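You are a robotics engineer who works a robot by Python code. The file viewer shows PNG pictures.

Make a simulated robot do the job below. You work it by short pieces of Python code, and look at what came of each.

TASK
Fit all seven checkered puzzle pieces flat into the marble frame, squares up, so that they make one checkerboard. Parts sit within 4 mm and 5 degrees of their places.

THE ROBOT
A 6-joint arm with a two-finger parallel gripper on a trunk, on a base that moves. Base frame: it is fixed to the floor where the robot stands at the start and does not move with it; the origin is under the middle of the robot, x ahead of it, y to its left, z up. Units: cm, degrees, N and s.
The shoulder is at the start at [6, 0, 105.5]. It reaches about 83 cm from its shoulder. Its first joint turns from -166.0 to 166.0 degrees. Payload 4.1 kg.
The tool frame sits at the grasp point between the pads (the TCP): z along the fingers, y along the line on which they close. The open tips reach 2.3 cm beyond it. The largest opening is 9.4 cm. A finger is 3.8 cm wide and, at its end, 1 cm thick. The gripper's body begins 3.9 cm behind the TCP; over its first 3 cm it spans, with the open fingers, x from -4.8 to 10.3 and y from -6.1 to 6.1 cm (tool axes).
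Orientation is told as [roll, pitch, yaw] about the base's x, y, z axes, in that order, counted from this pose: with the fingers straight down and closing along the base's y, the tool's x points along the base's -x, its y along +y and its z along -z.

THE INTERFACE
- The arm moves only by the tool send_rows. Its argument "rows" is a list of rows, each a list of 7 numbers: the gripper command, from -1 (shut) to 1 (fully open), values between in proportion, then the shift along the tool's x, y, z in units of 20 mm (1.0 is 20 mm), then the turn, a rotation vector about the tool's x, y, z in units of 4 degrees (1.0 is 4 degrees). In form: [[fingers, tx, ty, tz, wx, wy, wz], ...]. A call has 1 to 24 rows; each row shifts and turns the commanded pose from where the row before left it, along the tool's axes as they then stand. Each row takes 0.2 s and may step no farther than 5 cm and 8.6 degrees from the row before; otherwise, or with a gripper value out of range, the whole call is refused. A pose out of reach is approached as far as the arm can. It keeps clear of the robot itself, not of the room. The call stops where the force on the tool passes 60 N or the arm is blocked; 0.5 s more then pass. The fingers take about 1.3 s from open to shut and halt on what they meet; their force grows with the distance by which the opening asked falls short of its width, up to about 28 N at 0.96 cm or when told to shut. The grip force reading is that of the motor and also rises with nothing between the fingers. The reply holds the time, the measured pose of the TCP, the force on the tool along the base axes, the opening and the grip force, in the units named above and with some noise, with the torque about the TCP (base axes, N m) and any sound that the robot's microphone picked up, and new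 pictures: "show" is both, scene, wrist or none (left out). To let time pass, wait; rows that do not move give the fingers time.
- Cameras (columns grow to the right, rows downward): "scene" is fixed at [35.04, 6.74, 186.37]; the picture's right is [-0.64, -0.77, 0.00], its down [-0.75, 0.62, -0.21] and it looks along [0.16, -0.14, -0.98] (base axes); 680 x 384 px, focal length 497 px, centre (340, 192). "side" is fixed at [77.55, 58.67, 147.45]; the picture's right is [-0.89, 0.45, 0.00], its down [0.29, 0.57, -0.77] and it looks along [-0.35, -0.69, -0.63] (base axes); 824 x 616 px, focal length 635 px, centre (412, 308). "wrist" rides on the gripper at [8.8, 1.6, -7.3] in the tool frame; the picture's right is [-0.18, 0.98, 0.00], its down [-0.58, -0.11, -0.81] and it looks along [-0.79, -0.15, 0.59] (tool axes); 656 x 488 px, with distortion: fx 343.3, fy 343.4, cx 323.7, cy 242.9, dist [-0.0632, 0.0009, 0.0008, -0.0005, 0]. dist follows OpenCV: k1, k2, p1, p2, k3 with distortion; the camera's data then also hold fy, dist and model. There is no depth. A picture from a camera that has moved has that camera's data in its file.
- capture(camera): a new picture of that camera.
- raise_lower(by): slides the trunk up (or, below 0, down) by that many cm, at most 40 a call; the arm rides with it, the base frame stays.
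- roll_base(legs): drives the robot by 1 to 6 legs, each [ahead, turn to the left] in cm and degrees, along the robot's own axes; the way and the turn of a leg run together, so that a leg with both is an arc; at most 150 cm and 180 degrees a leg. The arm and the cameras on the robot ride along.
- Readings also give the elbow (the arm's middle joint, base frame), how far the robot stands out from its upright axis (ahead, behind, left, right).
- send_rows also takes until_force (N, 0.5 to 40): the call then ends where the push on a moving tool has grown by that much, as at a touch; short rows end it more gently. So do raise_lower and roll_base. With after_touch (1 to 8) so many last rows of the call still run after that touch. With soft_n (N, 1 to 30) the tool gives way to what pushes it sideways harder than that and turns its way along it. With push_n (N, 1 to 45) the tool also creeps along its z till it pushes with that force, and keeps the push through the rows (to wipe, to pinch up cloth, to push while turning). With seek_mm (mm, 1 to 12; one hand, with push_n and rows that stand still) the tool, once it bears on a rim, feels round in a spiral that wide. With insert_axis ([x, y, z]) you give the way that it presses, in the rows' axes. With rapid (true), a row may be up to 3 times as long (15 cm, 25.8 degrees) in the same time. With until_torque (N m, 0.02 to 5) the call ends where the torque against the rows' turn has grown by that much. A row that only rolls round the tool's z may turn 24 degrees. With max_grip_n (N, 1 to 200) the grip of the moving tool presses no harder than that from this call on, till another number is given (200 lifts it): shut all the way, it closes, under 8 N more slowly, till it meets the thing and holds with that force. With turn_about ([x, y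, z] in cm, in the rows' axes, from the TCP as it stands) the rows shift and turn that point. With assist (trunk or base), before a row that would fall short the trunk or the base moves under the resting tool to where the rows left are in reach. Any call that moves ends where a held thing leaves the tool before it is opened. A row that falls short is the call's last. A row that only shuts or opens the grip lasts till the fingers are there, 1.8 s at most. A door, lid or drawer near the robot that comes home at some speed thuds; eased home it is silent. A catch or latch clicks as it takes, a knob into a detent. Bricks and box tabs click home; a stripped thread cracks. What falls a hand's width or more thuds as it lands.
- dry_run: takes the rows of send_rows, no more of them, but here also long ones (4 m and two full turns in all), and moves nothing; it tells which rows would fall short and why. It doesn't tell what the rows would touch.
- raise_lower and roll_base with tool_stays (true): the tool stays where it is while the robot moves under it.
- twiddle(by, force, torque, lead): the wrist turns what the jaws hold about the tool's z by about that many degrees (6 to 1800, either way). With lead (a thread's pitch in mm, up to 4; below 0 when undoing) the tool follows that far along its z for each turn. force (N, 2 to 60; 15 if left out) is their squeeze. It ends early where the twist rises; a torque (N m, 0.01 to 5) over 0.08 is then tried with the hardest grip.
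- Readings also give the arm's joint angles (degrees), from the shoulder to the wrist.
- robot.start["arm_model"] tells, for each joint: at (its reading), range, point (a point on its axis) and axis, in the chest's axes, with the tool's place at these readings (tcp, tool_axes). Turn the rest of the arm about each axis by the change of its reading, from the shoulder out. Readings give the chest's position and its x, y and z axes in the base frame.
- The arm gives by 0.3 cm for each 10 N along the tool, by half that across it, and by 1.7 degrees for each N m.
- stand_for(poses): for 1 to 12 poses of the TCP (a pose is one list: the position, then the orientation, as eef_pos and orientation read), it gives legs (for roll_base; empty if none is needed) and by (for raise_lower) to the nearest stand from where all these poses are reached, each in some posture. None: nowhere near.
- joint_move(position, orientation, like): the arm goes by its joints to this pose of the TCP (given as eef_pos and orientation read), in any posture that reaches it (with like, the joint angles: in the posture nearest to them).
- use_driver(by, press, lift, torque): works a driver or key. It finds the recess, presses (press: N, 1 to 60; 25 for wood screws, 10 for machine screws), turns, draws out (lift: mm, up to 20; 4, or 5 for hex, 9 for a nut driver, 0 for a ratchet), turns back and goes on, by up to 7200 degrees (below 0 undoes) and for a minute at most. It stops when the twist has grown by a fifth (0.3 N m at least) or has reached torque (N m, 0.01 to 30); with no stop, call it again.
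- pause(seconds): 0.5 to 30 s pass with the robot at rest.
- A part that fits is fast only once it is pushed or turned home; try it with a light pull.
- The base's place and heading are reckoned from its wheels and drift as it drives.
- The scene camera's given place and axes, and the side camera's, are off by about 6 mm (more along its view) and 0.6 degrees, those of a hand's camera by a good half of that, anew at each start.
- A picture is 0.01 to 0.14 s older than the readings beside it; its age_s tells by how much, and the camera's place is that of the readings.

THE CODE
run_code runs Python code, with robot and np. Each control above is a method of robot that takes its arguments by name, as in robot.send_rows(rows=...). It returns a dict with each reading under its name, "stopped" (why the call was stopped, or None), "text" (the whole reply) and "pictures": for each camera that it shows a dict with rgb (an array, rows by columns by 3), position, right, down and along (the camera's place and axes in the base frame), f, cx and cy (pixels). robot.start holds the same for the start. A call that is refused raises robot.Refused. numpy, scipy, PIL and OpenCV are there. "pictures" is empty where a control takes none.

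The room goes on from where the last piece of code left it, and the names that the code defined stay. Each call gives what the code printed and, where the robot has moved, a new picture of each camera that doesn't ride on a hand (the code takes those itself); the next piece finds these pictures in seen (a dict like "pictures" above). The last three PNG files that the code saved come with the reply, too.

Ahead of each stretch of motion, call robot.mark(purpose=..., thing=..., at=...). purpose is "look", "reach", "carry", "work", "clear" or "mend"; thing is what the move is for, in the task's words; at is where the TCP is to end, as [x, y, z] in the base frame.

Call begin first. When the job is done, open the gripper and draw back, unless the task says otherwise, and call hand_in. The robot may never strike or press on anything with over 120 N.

Request:
begin()

```text
The code runs in /workdir/runs/start0.
t: 0.0
eef_pos: [23.48, -30.6, 113.38]
orientation: [0.0, 0.0, 0.0]
wrist_force: [-0.8, 0.8, -0.5]
moment: [0.0, 0.02, 0.02]
grip_width: 9.41
grasp_force: 0.0
joint angles: [60.2, -3.1, 0.0, 109.0, 0.0, 74.1, -60.3]
elbow: [7.07, -1.7, 136.81]
trunk travel left (down, up): [-48.5, 10.5]
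robot x, y, heading: [-0.09, 0.03, -0.1]
stands out: [28.6, 25.5, 26.9, 36.8]
chest position: [-0.02, 0.16, 105.56]
chest axes: [[1.0, 0.0, 0.0], [0.0, 1.0, 0.0], [0.0, 0.0, 1.0]]
at 0 s; pictures: scene, side
```

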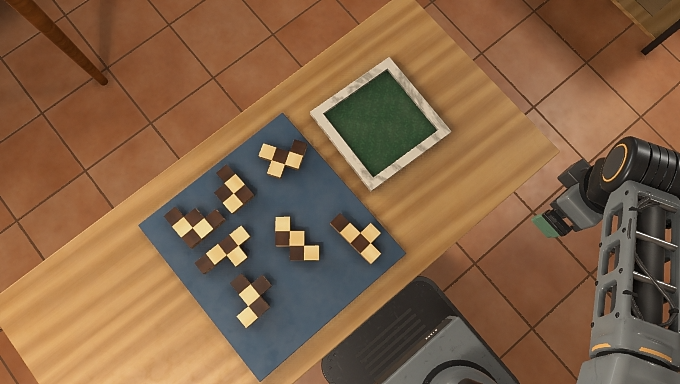

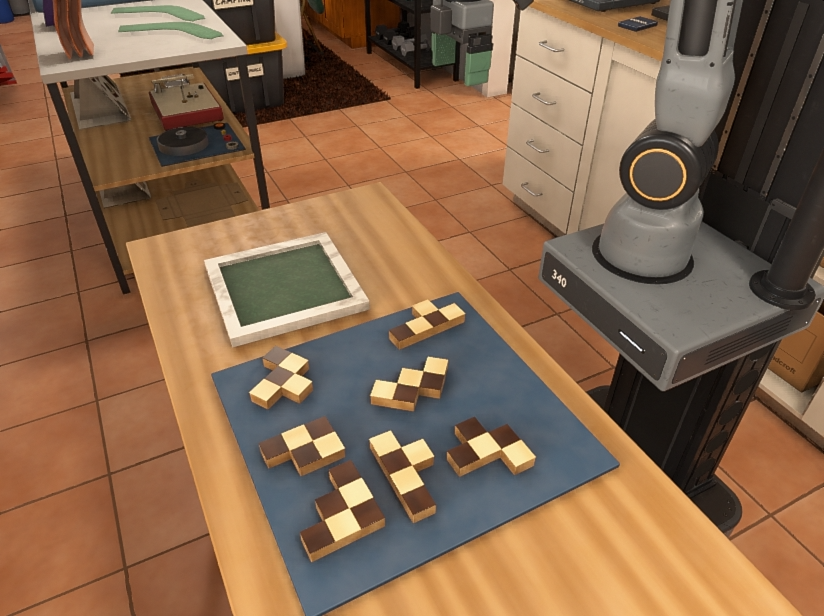

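```python
import numpy as np, cv2
from PIL import Image
s=robot.start
print(s.keys())
for k,v in s.items():
    if k!='pictures': print(k,':',v)
for k,p in s['pictures'].items():
    print(k,{a:(b if a!='rgb' else b.shape) for a,b in p.items()})
sc=s['pictures']['scene']; sd=s['pictures']['side']
Image.fromarray(sc['rgb'][40:384,120:470]).resize((1400,1376),Image.LANCZOS).save('a.png')
Image.fromarray(sd['rgb'][210:616,180:640]).resize((1380,1218),Image.LANCZOS).save('b.png')
```

```text
dict_keys(['stopped', 'text', 't', 'eef_pos', 'orientation', 'wrist_force', 'moment', 'grip_width', 'grasp_force', 'joint angles', 'elbow', 'trunk travel left (down, up)', 'robot x, y, heading', 'stands out', 'chest position', 'chest axes', 'pictures', 'arm_model'])
stopped : None
text : t: 0.0
eef_pos: [23.48, -30.6, 113.38]
orientation: [0.0, 0.0, 0.0]
wrist_force: [-0.8, 0.8, -0.5]
moment: [0.0, 0.02, 0.02]
grip_width: 9.41
grasp_force: 0.0
joint angles: [60.2, -3.1, 0.0, 109.0, 0.0, 74.1, -60.3]
elbow: [7.07, -1.7, 136.81]
trunk travel left (down, up): [-48.5, 10.5]
robot x, y, heading: [-0.09, 0.03, -0.1]
stands out: [28.6, 25.5, 26.9, 36.8]
chest position: [-0.02, 0.16, 105.56]
chest axes: [[1.0, 0.0, 0.0], [0.0, 1.0, 0.0], [0.0, 0.0, 1.0]]
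t : 0.0
eef_pos : [23.48, -30.6, 113.38]
orientation : [0.0, 0.0, 0.0]
wrist_force : [-0.8, 0.8, -0.5]
moment : [0.0, 0.02, 0.02]
grip_width : 9.41
grasp_force : 0.0
joint angles : [60.2, -3.1, 0.0, 109.0, 0.0, 74.1, -60.3]
elbow : [7.07, -1.7, 136.81]
trunk travel left (down, up) : [-48.5, 10.5]
robot x, y, heading : [-0.09, 0.03, -0.1]
stands out : [28.6, 25.5, 26.9, 36.8]
chest position : [-0.02, 0.16, 105.56]
chest axes : [[1.0, 0.0, 0.0], [0.0, 1.0, 0.0], [0.0, 0.0, 1.0]]
arm_model : {'at': [60.25, -3.11, 0.0, 108.98, 0.0, 74.14, -60.25], 'range': [[-164.0, 164.0], [-84.0, 118.0], [0.0, 0.0], [2.0, 147.0], [-164.0, 164.0], [-115.0, 115.0], [-172.0, 172.0]], 'point': [[6.0, 0.0, -16.08], [6.0, 0.0, 0.01], [5.75, 0.44, 9.36], [6.96, -1.67, 31.37], [12.6, -11.53, 31.91], [23.53, -30.66, 25.65], [23.53, -30.66, 18.65]], 'axis': [[0.0, 0.0, -1.0], [0.8682, 0.4962, 0.0], [0.0, 0.0, 0.0], [0.8682, 0.4962, 0.0], [0.4773, -0.8351, -0.2735], [0.8682, 0.4962, -0.0001], [-0.0001, 0.0001, -1.0]], 'slides': [False, False, False, False, False, False, False], 'tcp': [23.53, -30.66, 7.95], 'tool_axes': [[-1.0, -0.0001, 0.0001], [-0.0001, 1.0, 0.0001], [-0.0001, 0.0001, -1.0]]}
scene {'position': array([ 35.04,   6.74, 186.37]), 'right': array([-0.6357, -0.7719,  0.    ]), 'down': array([-0.7542,  0.6211, -0.2131]), 'along': array([ 0.1645, -0.1355, -0.977 ]), 'f': 496.6, 'cx': 340.0, 'cy': 192.0, 'age_s': 0.042, 'rgb': (384, 680, 3)}
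wrist {'position': array([ 14.85, -29.23, 120.81]), 'right': array([0.1825, 0.9832, 0.0011]), 'down': array([ 0.5819, -0.1089,  0.8059]), 'along': array([ 0.7925, -0.1465, -0.592 ]), 'f': 343.3, 'cx': 323.7, 'cy': 242.9, 'fy': 343.4, 'dist': array([-0.0632,  0.0009,  0.0008, -0.0005,  0.    ]), 'model': 'radial', 'age_s': 0.049, 'rgb': (488, 656, 3)}
side {'position': array([ 77.55,  58.67, 147.45]), 'right': array([-0.8927,  0.4507,  0.    ]), 'down': array([ 0.2861,  0.5666, -0.7727]), 'along': array([-0.3482, -0.6898, -0.6347]), 'f': 635.2, 'cx': 412.0, 'cy': 308.0, 'age_s': 0.034, 'rgb': (616, 824, 3)}
at 0 s; pictures: a.png, b.png
```

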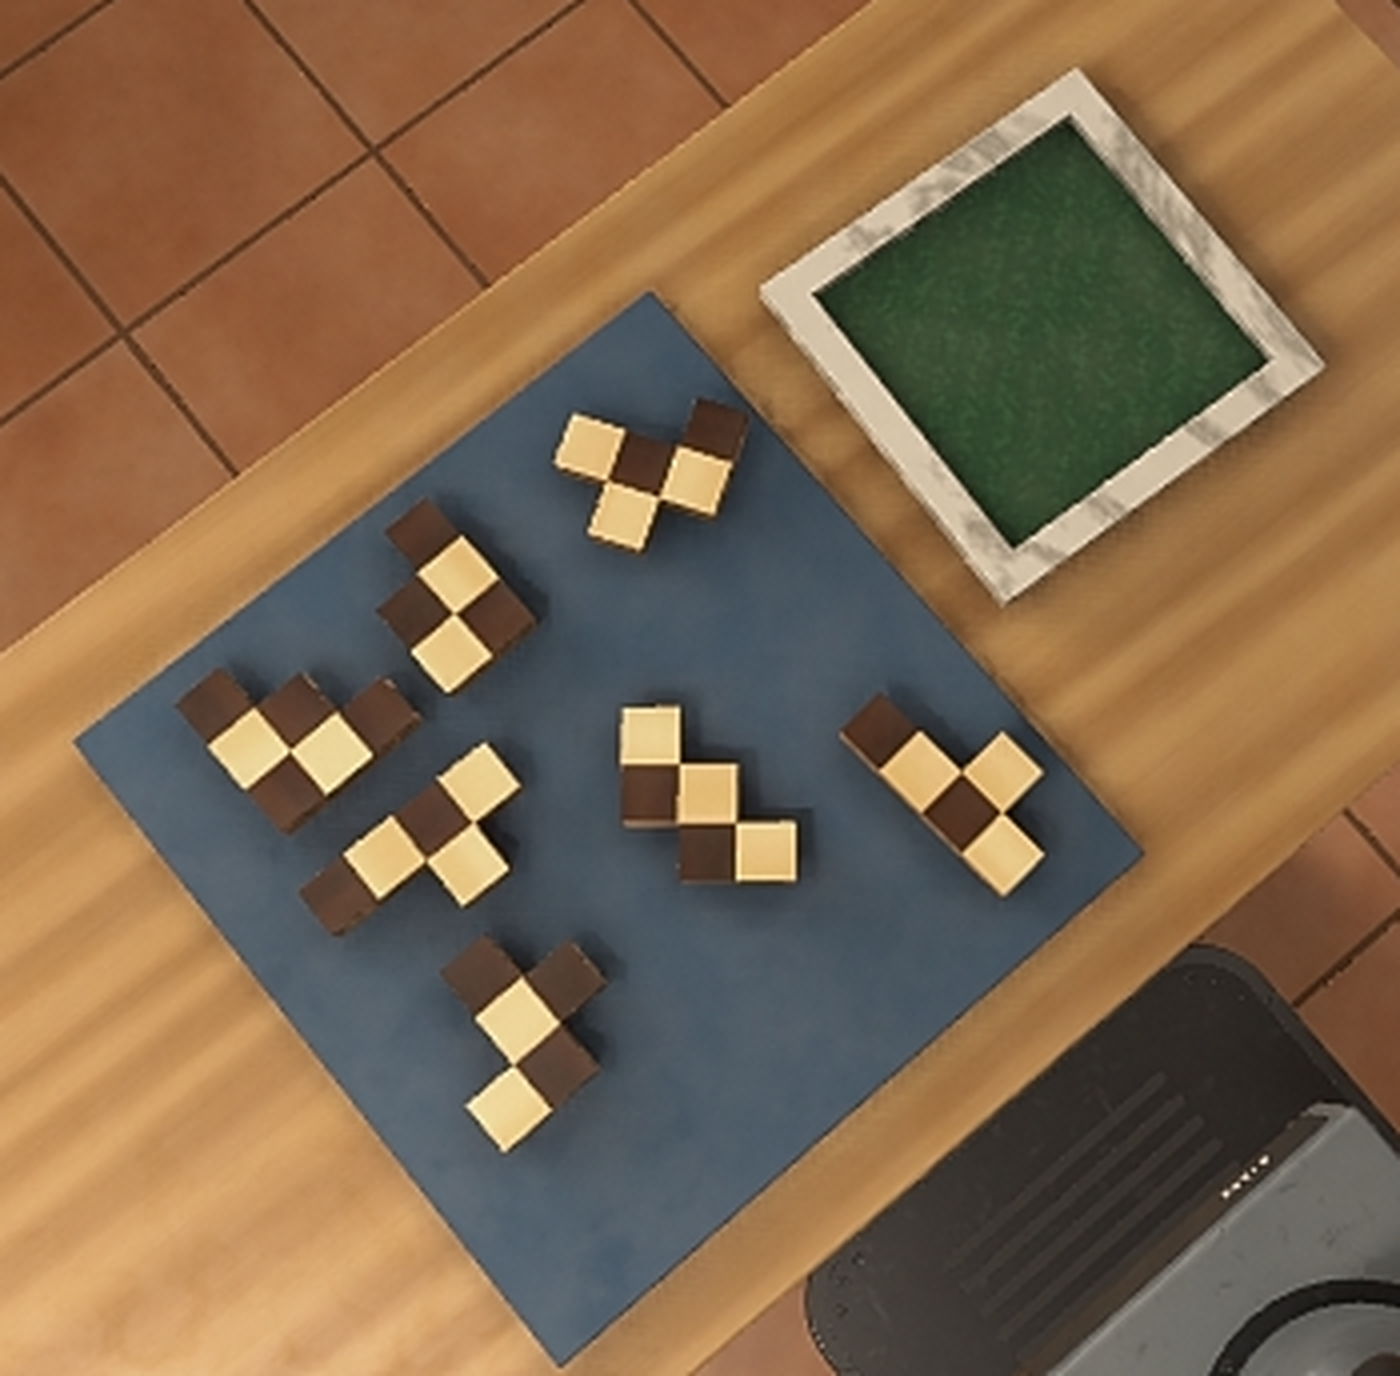

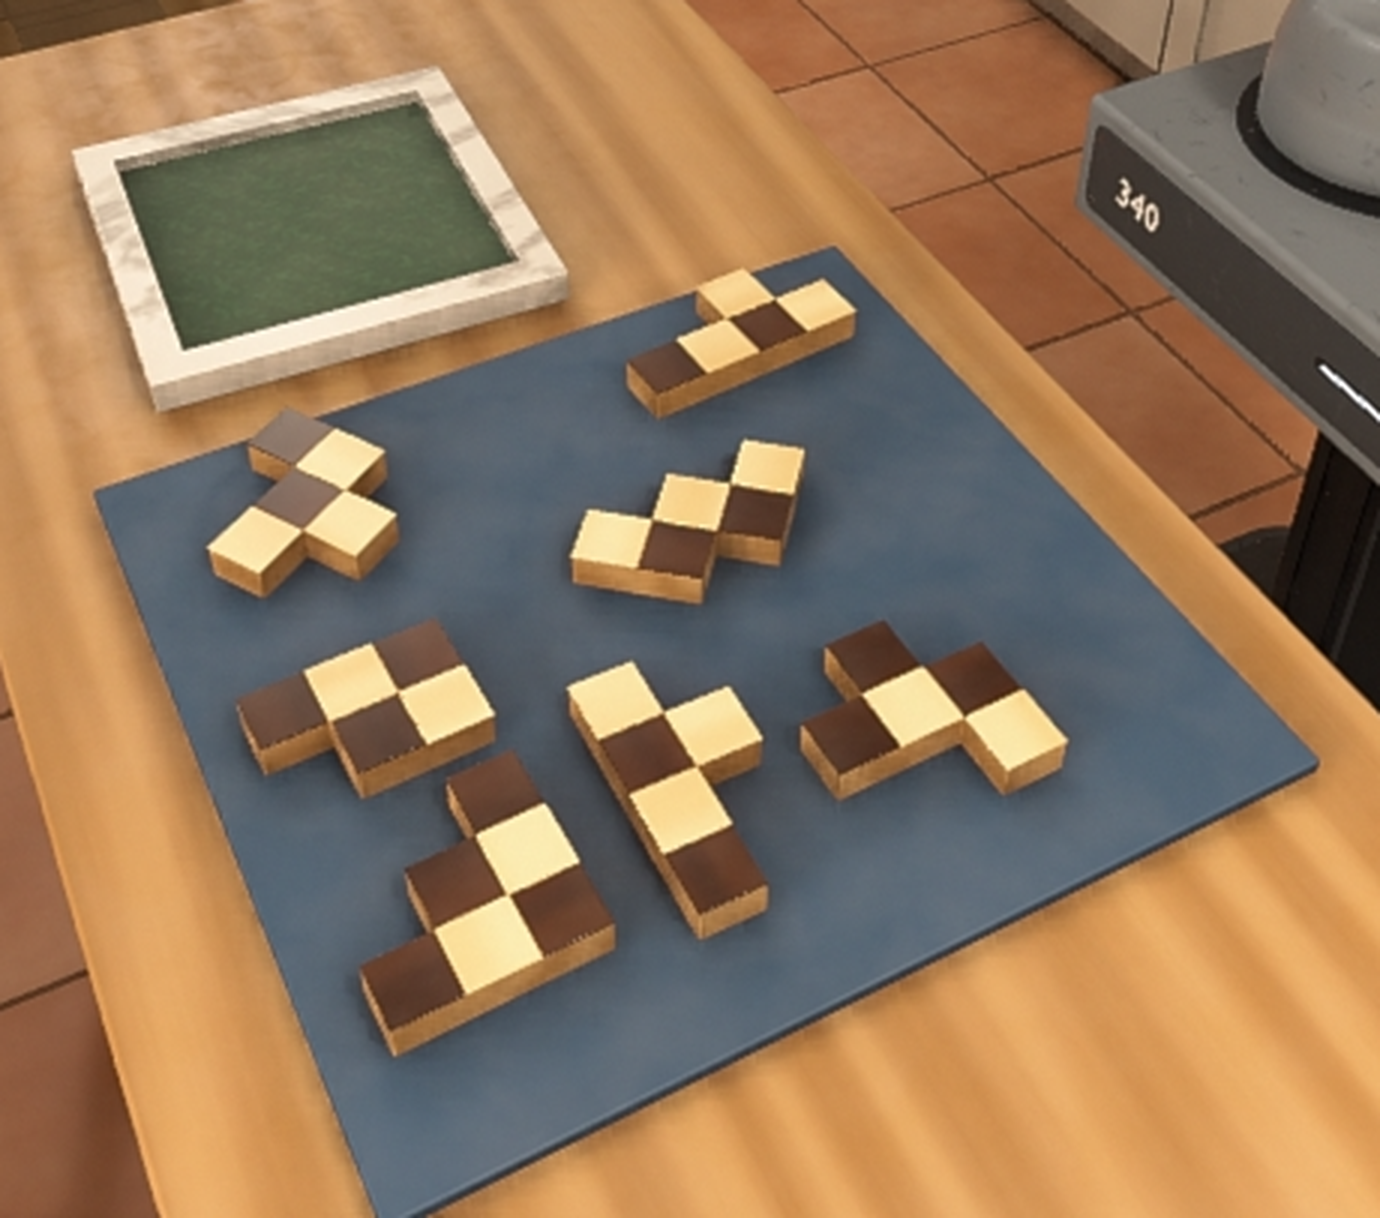

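```python
def avgcap(cam,n=8):
    ims=[];
    for i in range(n):
        r=robot.capture(camera=cam); p=r['pictures'][cam]; ims.append(p['rgb'].astype(np.float32))
    p=dict(p); p['rgb']=np.mean(ims,0); p['r']={k:v for k,v in r.items() if k!='pictures'}
    return p
SC=avgcap('scene'); SD=avgcap('side'); W0=avgcap('wrist',2)
print(SC['r']['text'])
def ray(c,uv):
    uv=np.atleast_2d(np.array(uv,float))
    if 'dist' in c:
        K=np.array([[c['f'],0,c['cx']],[0,c['fy'],c['cy']],[0,0,1]])
        xy=cv2.undistortPoints(uv.reshape(-1,1,2),K,np.array(c['dist'])).reshape(-1,2)
    else:
        xy=(uv-[c['cx'],c['cy']])/c['f']
    d=xy[:,:1]*c['right']+xy[:,1:]*c['down']+c['along']
    return d/np.linalg.norm(d,axis=1,keepdims=True)
def proj(c,P):
    P=np.atleast_2d(np.array(P,float))-c['position']
    z=P@c['along']; x=P@c['right']/z; y=P@c['down']/z
    if 'dist' in c:
        k1,k2,p1,p2,k3=c['dist']; r2=x*x+y*y; rad=1+k1*r2+k2*r2*r2+k3*r2**3
        xd=x*rad+2*p1*x*y+p2*(r2+2*x*x); yd=y*rad+p1*(r2+2*y*y)+2*p2*x*y
        return np.stack([xd*c['f']+c['cx'],yd*c['fy']+c['cy']],1)
    return np.stack([x*c['f']+c['cx'],y*c['f']+c['cy']],1)
def onz(c,uv,z):
    d=ray(c,uv); t=(z-c['position'][2])/d[:,2]; return c['position']+d*t[:,None]
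def tri(cs,uvs):
    A=np.zeros((3,3));b=np.zeros(3);Ms=[]
    for c,uv in zip(cs,uvs):
        d=ray(c,uv)[0];M=np.eye(3)-np.outer(d,d);A+=M;b+=M@c['position'];Ms.append(M)
    P=np.linalg.solve(A,b)
    return P,[np.linalg.norm(M@(P-c['position'])) for M,c in zip(Ms,cs)]
A=lambda x,y:(120+x/4,40+y/4)
B=lambda x,y:(180+x/3,210+y/3)
pairs={'fo1':(A(760,289),B(152,386)),'fo2':(A(1077,68),B(73,151)),'fo3':(A(1325,365),B(438,66)),'fo4':(A(1003,602),B(567,272)),
'fi1':(A(812,293),B(182,350)),'fi2':(A(1071,114),B(114,160)),'fi3':(A(1272,360),B(420,90)),'fi4':(A(1012,549),B(521,259)),
'mat1':(A(651,291),B(94,493)),'mat2':(A(1143,853),B(834,246)),'mat3':(A(560,1366),B(1318,763)),
'W':(A(680,764),B(652,520)),'W2':(A(737,822),B(730,485)),'Y1':(A(962,772),B(730,318)),'Y1b':(A(1002,812),B(776,300)),'F1':(A(660,496),B(343,489)),'P':(A(455,613),B(398,691)),'H':(A(291,751),B(510,895)),'Y2':(A(427,859),B(697,767)),'F2':(A(514,1064),B(964,717))}
for k,(a,b) in pairs.items():
    P,e=tri([SC,SD],[a,b]);print(k,P.round(2),np.round(e,2))
Image.fromarray(W0['rgb'].astype(np.uint8)).save('w.png')
```

```text
taken
fo1 [ 69.96 -13.55  85.84] [0.38 0.38]
fo2 [ 68.95 -35.16  85.7 ] [0.35 0.35]
fo3 [ 47.49 -34.18  85.71] [0.4 0.4]
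fo4 [ 48.55 -12.58  85.82] [0.45 0.45]
fi1 [ 67.99 -15.56  85.8 ] [0.35 0.35]
fi2 [ 67.09 -33.11  85.78] [0.39 0.39]
fi3 [ 49.44 -32.12  85.81] [0.35 0.35]
fi4 [ 50.33 -14.71  85.82] [0.35 0.35]
mat1 [74.08 -9.15 84.44] [0.33 0.33]
mat2 [34.11 -9.91 84.33] [0.45 0.45]
mat3 [33.44 28.12 84.23] [0.59 0.59]
W [52.46  5.6  86.22] [0.43 0.43]
W2 [48.34  5.18 86.16] [0.45 0.45]
Y1 [43.01 -5.17 86.22] [0.38 0.38]
Y1b [40.2  -5.46 86.12] [0.42 0.42]
F1 [64.13 -2.25 86.39] [0.37 0.37]
P [65.86  9.75 86.54] [0.36 0.36]
H [65.41 20.44 86.57] [0.38 0.38]
Y2 [56.71 18.37 86.37] [0.41 0.41]
F2 [46.02 20.99 86.27] [0.51 0.51]
at 0 s; pictures: w.png
```

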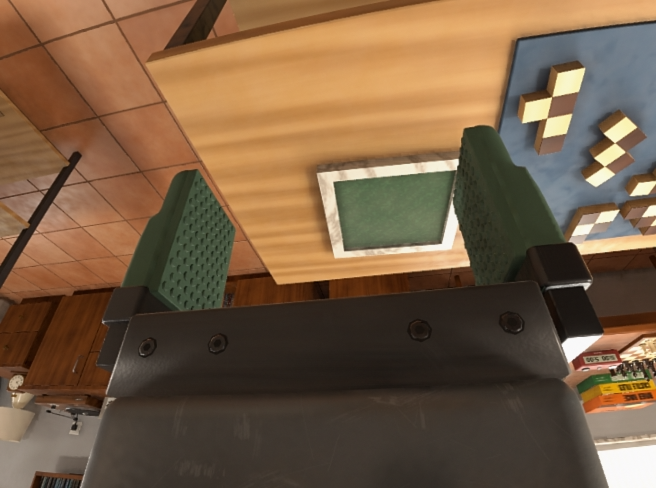

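```python
def rect(c,x0,x1,y0,y1,z,s=20):
    # top view: picture right = -y, picture up = +x
    xs=x1-(np.arange(int((x1-x0)*s))+.5)/s; ys=y1-(np.arange(int((y1-y0)*s))+.5)/s
    X,Y=np.meshgrid(xs,ys,indexing='ij')
    uv=proj(c,np.stack([X.ravel(),Y.ravel(),np.full(X.size,z)],1)).astype(np.float32).reshape(X.shape+(2,))
    im=cv2.remap(np.asarray(c['rgb'],np.float32),uv[...,0]-.5,uv[...,1]-.5,cv2.INTER_CUBIC)
    return np.clip(im,0,255).astype(np.uint8)
def grid(im,x0,x1,y0,y1,s,st=5):
    im=im.copy()
    for x in np.arange(np.ceil(x0/st)*st,x1,st):
        r=int((x1-x)*s);cv2.line(im,(0,r),(im.shape[1],r),(255,255,255),1);cv2.putText(im,'%g'%x,(2,r-2),0,.5,(255,255,0),1)
    for y in np.arange(np.ceil(y0/st)*st,y1,st):
        q=int((y1-y)*s);cv2.line(im,(q,0),(q,im.shape[0]),(255,255,255),1);cv2.putText(im,'%g'%y,(q+2,12),0,.5,(255,255,0),1)
    return im
Image.fromarray(grid(rect(SC,30,78,-40,32,86.2),30,78,-40,32,20)).save('a.png')
Image.fromarray(grid(rect(SD,30,78,-40,32,86.2),30,78,-40,32,20)).save('b.png')
Image.fromarray(SD['rgb'][225:355,195:380].astype(np.uint8)).resize((1480,1040),Image.BICUBIC).save('c.png')
```

```text
at 0 s; pictures: a.png, b.png, c.png
```

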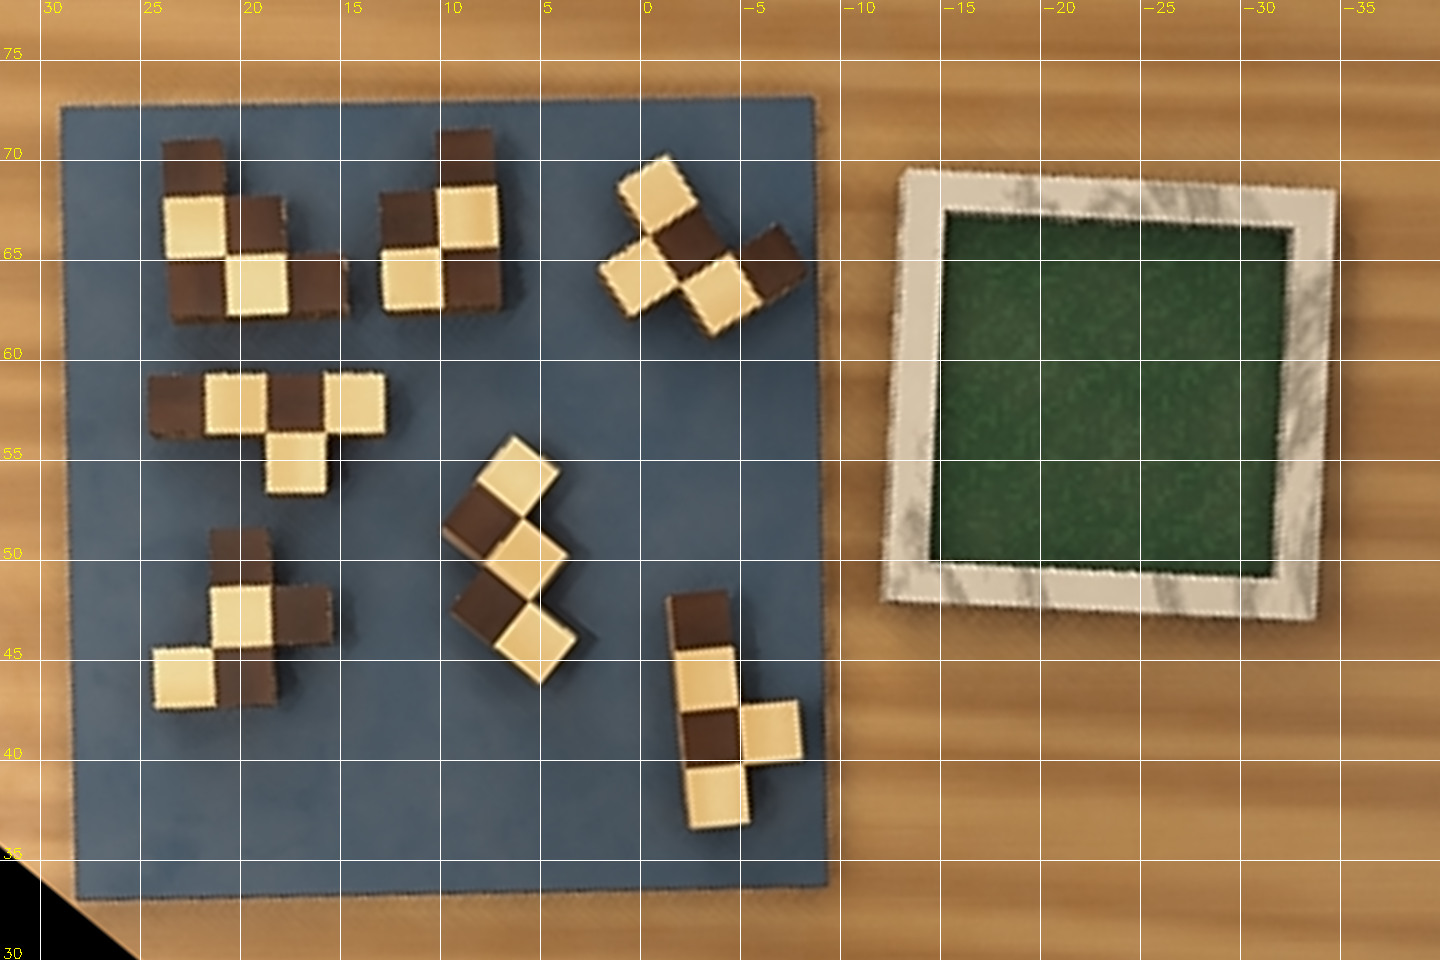

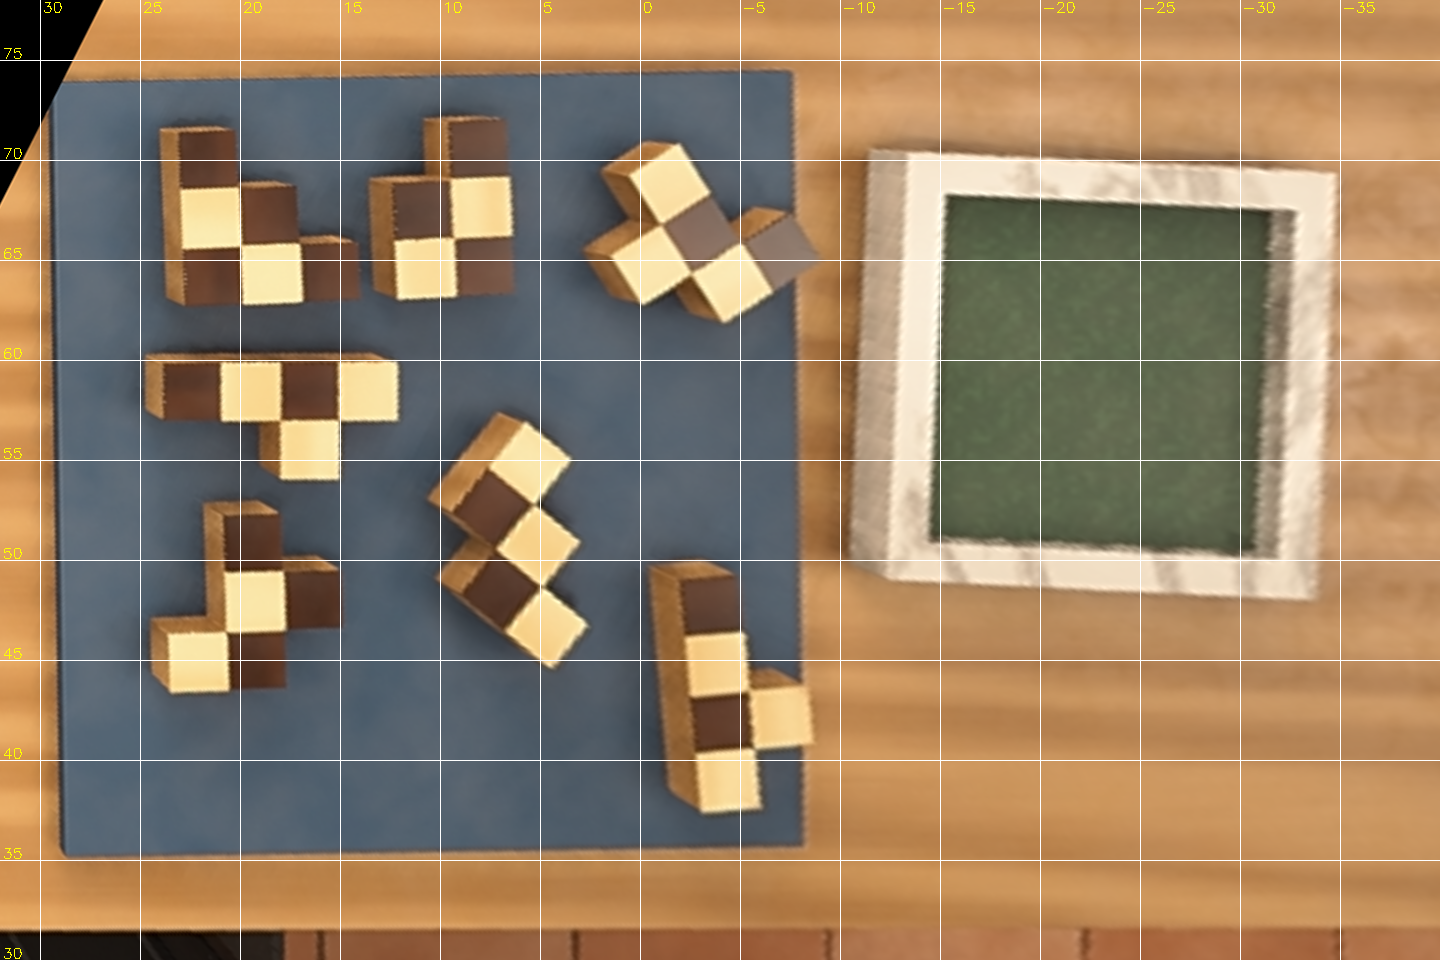

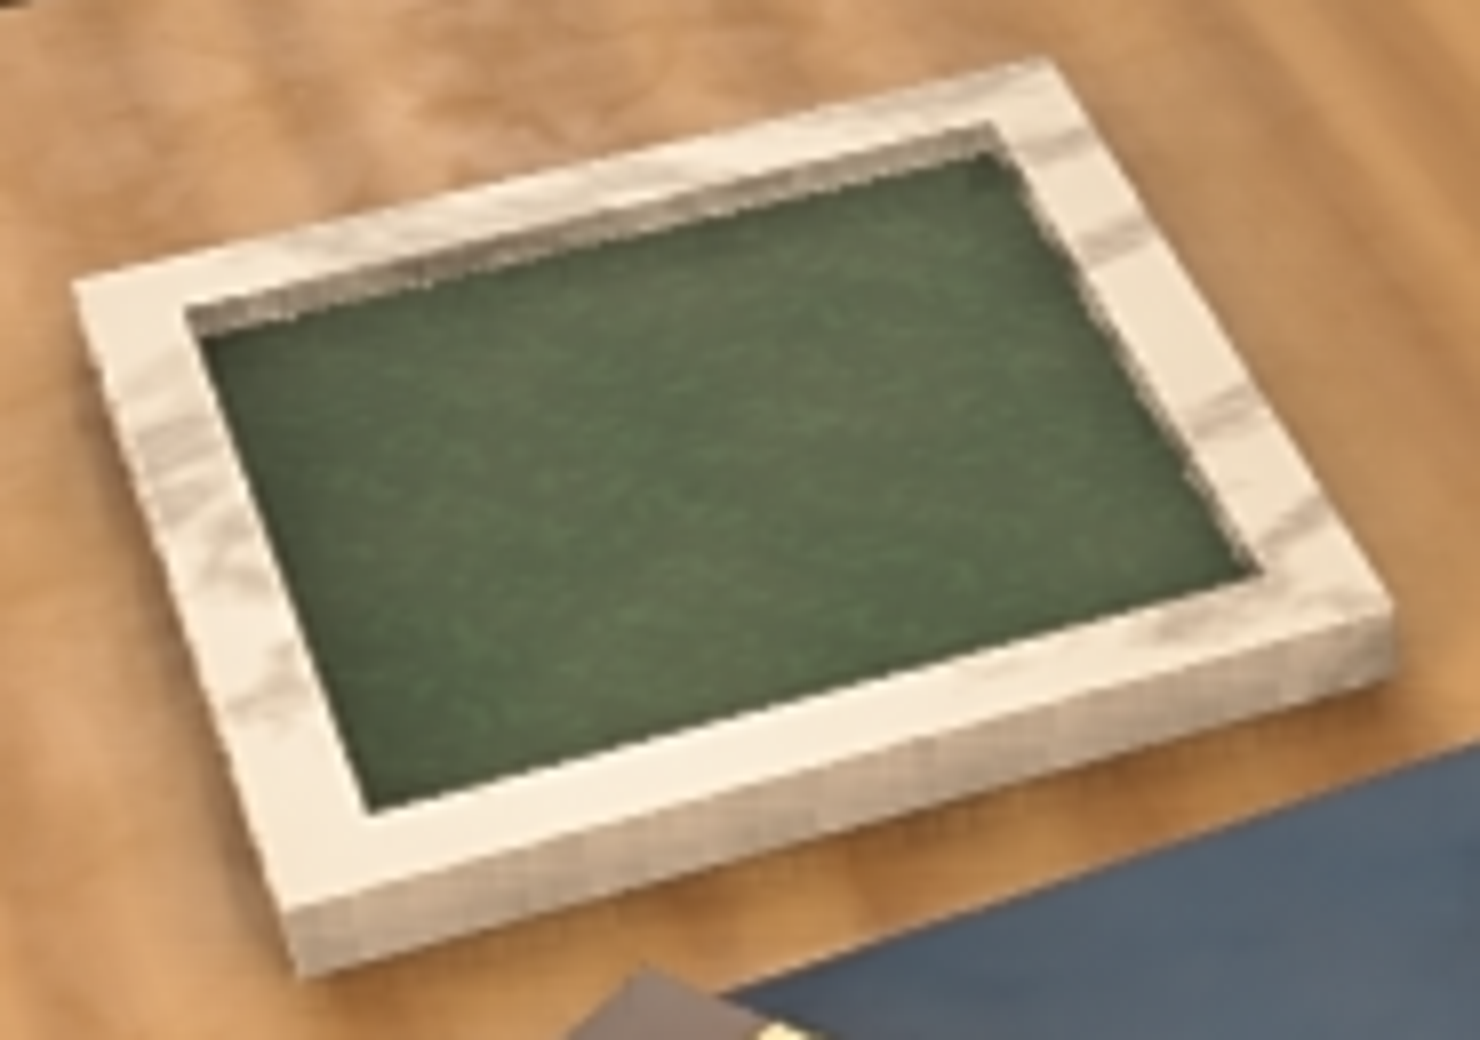

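```python
# cells (i,j):dark?
PC={'H':{(0,0):1,(0,1):0,(0,2):1,(1,1):1,(1,2):0,(2,2):1},
'P':{(0,0):1,(0,1):0,(1,0):0,(1,1):1,(2,0):1},
'F1':{(0,0):0,(1,0):1,(2,0):0,(1,1):0,(0,-1):1},
'Y2':{(0,0):0,(0,1):1,(0,2):0,(0,3):1,(-1,1):0},
'F2':{(0,0):1,(0,1):0,(1,0):0,(1,-1):1,(2,0):1},
'W':{(0,0):0,(0,1):1,(1,1):0,(1,2):1,(2,2):0},
'Y1':{(0,0):0,(1,0):1,(2,0):0,(3,0):1,(1,-1):0}}
P0={'H':(63.9,16.1,2),'P':(64.2,8.5,2),'F1':(63.3,-4,32),'Y2':(57.8,14.3,0),'F2':(44.2,19.7,2),'W':(45.9,5.2,-38),'Y1':(38.2,-3.9,5)}
def rotc(c,k):
    i,j=c
    for _ in range(k%4): i,j=-j,i
    return i,j
sols=[]
for par in (0,1):
    pl={}
    for n,cs in PC.items():
        pl[n]=[]
        for k in range(4):
            for a in range(6):
                for b in range(6):
                    cc={(rotc(c,k)[0]+a,rotc(c,k)[1]+b):d for c,d in cs.items()}
                    if all(0<=i<6 and 0<=j<6 and (i+j+par)%2==d for (i,j),d in cc.items()): pl[n].append((k,a,b,frozenset(cc)))
    def rec(used,left,cur):
        if not left: sols.append(dict(cur));return
        e=next((i,j) for i in range(6) for j in range(6) if (i,j) not in used)
        for n in left:
            for p in pl[n]:
                if e in p[3] and not(p[3]&used):
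                    cur[n]=p;rec(used|p[3],left-{n},cur);del cur[n]
    rec(frozenset(),set(PC),{})
print(len(sols))
for si,so in enumerate(sols):
    print(si,{n:(p[:3],round((p[0]*90-2.7-P0[n][2]+180)%360-180)) for n,p in so.items()})
    for i in range(5,-1,-1):
        print('   '+' '.join('%-2s'%next(n for n,p in so.items() if (i,j) in p[3]) for j in range(5,-1,-1)))
```

```text
4
0 {'Y2': ((3, 0, 0), -93), 'F1': ((0, 0, 2), -35), 'P': ((3, 0, 5), -95), 'F2': ((2, 4, 1), 175), 'H': ((0, 2, 3), -5), 'W': ((2, 5, 5), -145), 'Y1': ((3, 5, 3), -98)}
   W  W  Y1 Y1 Y1 Y1
   H  W  W  Y1 F2 F2
   H  H  W  F2 F2 Y2
   H  H  H  F1 F2 Y2
   P  P  F1 F1 Y2 Y2
   P  P  P  F1 F1 Y2
1 {'W': ((0, 0, 0), 35), 'Y1': ((1, 0, 2), 82), 'H': ((2, 3, 2), 175), 'F2': ((0, 1, 4), -5), 'Y2': ((1, 5, 5), 87), 'F1': ((2, 5, 3), 145), 'P': ((1, 5, 0), 85)}
   Y2 F1 F1 P  P  P 
   Y2 Y2 F1 F1 P  P 
   Y2 F2 F1 H  H  H 
   Y2 F2 F2 W  H  H 
   F2 F2 Y1 W  W  H 
   Y1 Y1 Y1 Y1 W  W 
2 {'Y1': ((2, 3, 0), 172), 'F2': ((1, 1, 1), 85), 'Y2': ((2, 0, 5), 177), 'F1': ((3, 2, 5), -125), 'W': ((1, 5, 0), 125), 'H': ((3, 3, 3), -95), 'P': ((2, 5, 5), 175)}
   P  P  H  H  H  W 
   P  P  H  H  W  W 
   P  F1 H  W  W  Y1
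   F1 F1 F1 F2 Y1 Y1
   F1 Y2 F2 F2 F2 Y1
   Y2 Y2 Y2 Y2 F2 Y1
3 {'P': ((0, 0, 0), -5), 'H': ((1, 2, 2), 85), 'W': ((3, 0, 5), -55), 'F1': ((1, 3, 0), 55), 'Y1': ((0, 2, 5), -8), 'F2': ((3, 4, 4), -95), 'Y2': ((0, 5, 0), -3)}
   Y1 F2 Y2 Y2 Y2 Y2
   Y1 F2 F2 F2 Y2 F1
   Y1 Y1 F2 F1 F1 F1
   Y1 W  W  H  F1 P 
   W  W  H  H  P  P 
   W  H  H  H  P  P
at 0 s; pictures: none, as the robot has not moved
```

```python
W0=avgcap('wrist',8)
r=robot.capture(camera='wrist'); print({k:v for k,v in r.items() if k!='pictures'})
for i in range(5):
    p=robot.capture(camera='wrist')['pictures']['wrist']; print(p['position'],p['right'],p['along'])
Image.fromarray(W0['rgb'].astype(np.uint8)[:360]).resize((1968,1080),Image.BICUBIC).save('a.png')
Image.fromarray(SD['rgb'][0:110,400:540].astype(np.uint8)).resize((1120,880),Image.BICUBIC).save('b.png')
Image.fromarray(SC['rgb'][130:270,510:680].astype(np.uint8)).resize((1190,980),Image.BICUBIC).save('c.png')
```

```text
{'stopped': None, 'text': 'taken', 'taken': ''}
[ 14.85 -29.23 120.81] [0.1825 0.9832 0.0011] [ 0.7925 -0.1465 -0.592 ]
[ 14.85 -29.23 120.81] [0.1825 0.9832 0.0011] [ 0.7925 -0.1465 -0.592 ]
[ 14.85 -29.23 120.81] [0.1825 0.9832 0.0011] [ 0.7925 -0.1465 -0.592 ]
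[ 14.85 -29.23 120.81] [0.1825 0.9832 0.0011] [ 0.7925 -0.1465 -0.592 ]
[ 14.85 -29.23 120.81] [0.1825 0.9832 0.0011] [ 0.7925 -0.1465 -0.592 ]
at 0 s; pictures: a.png, b.png, c.png
```

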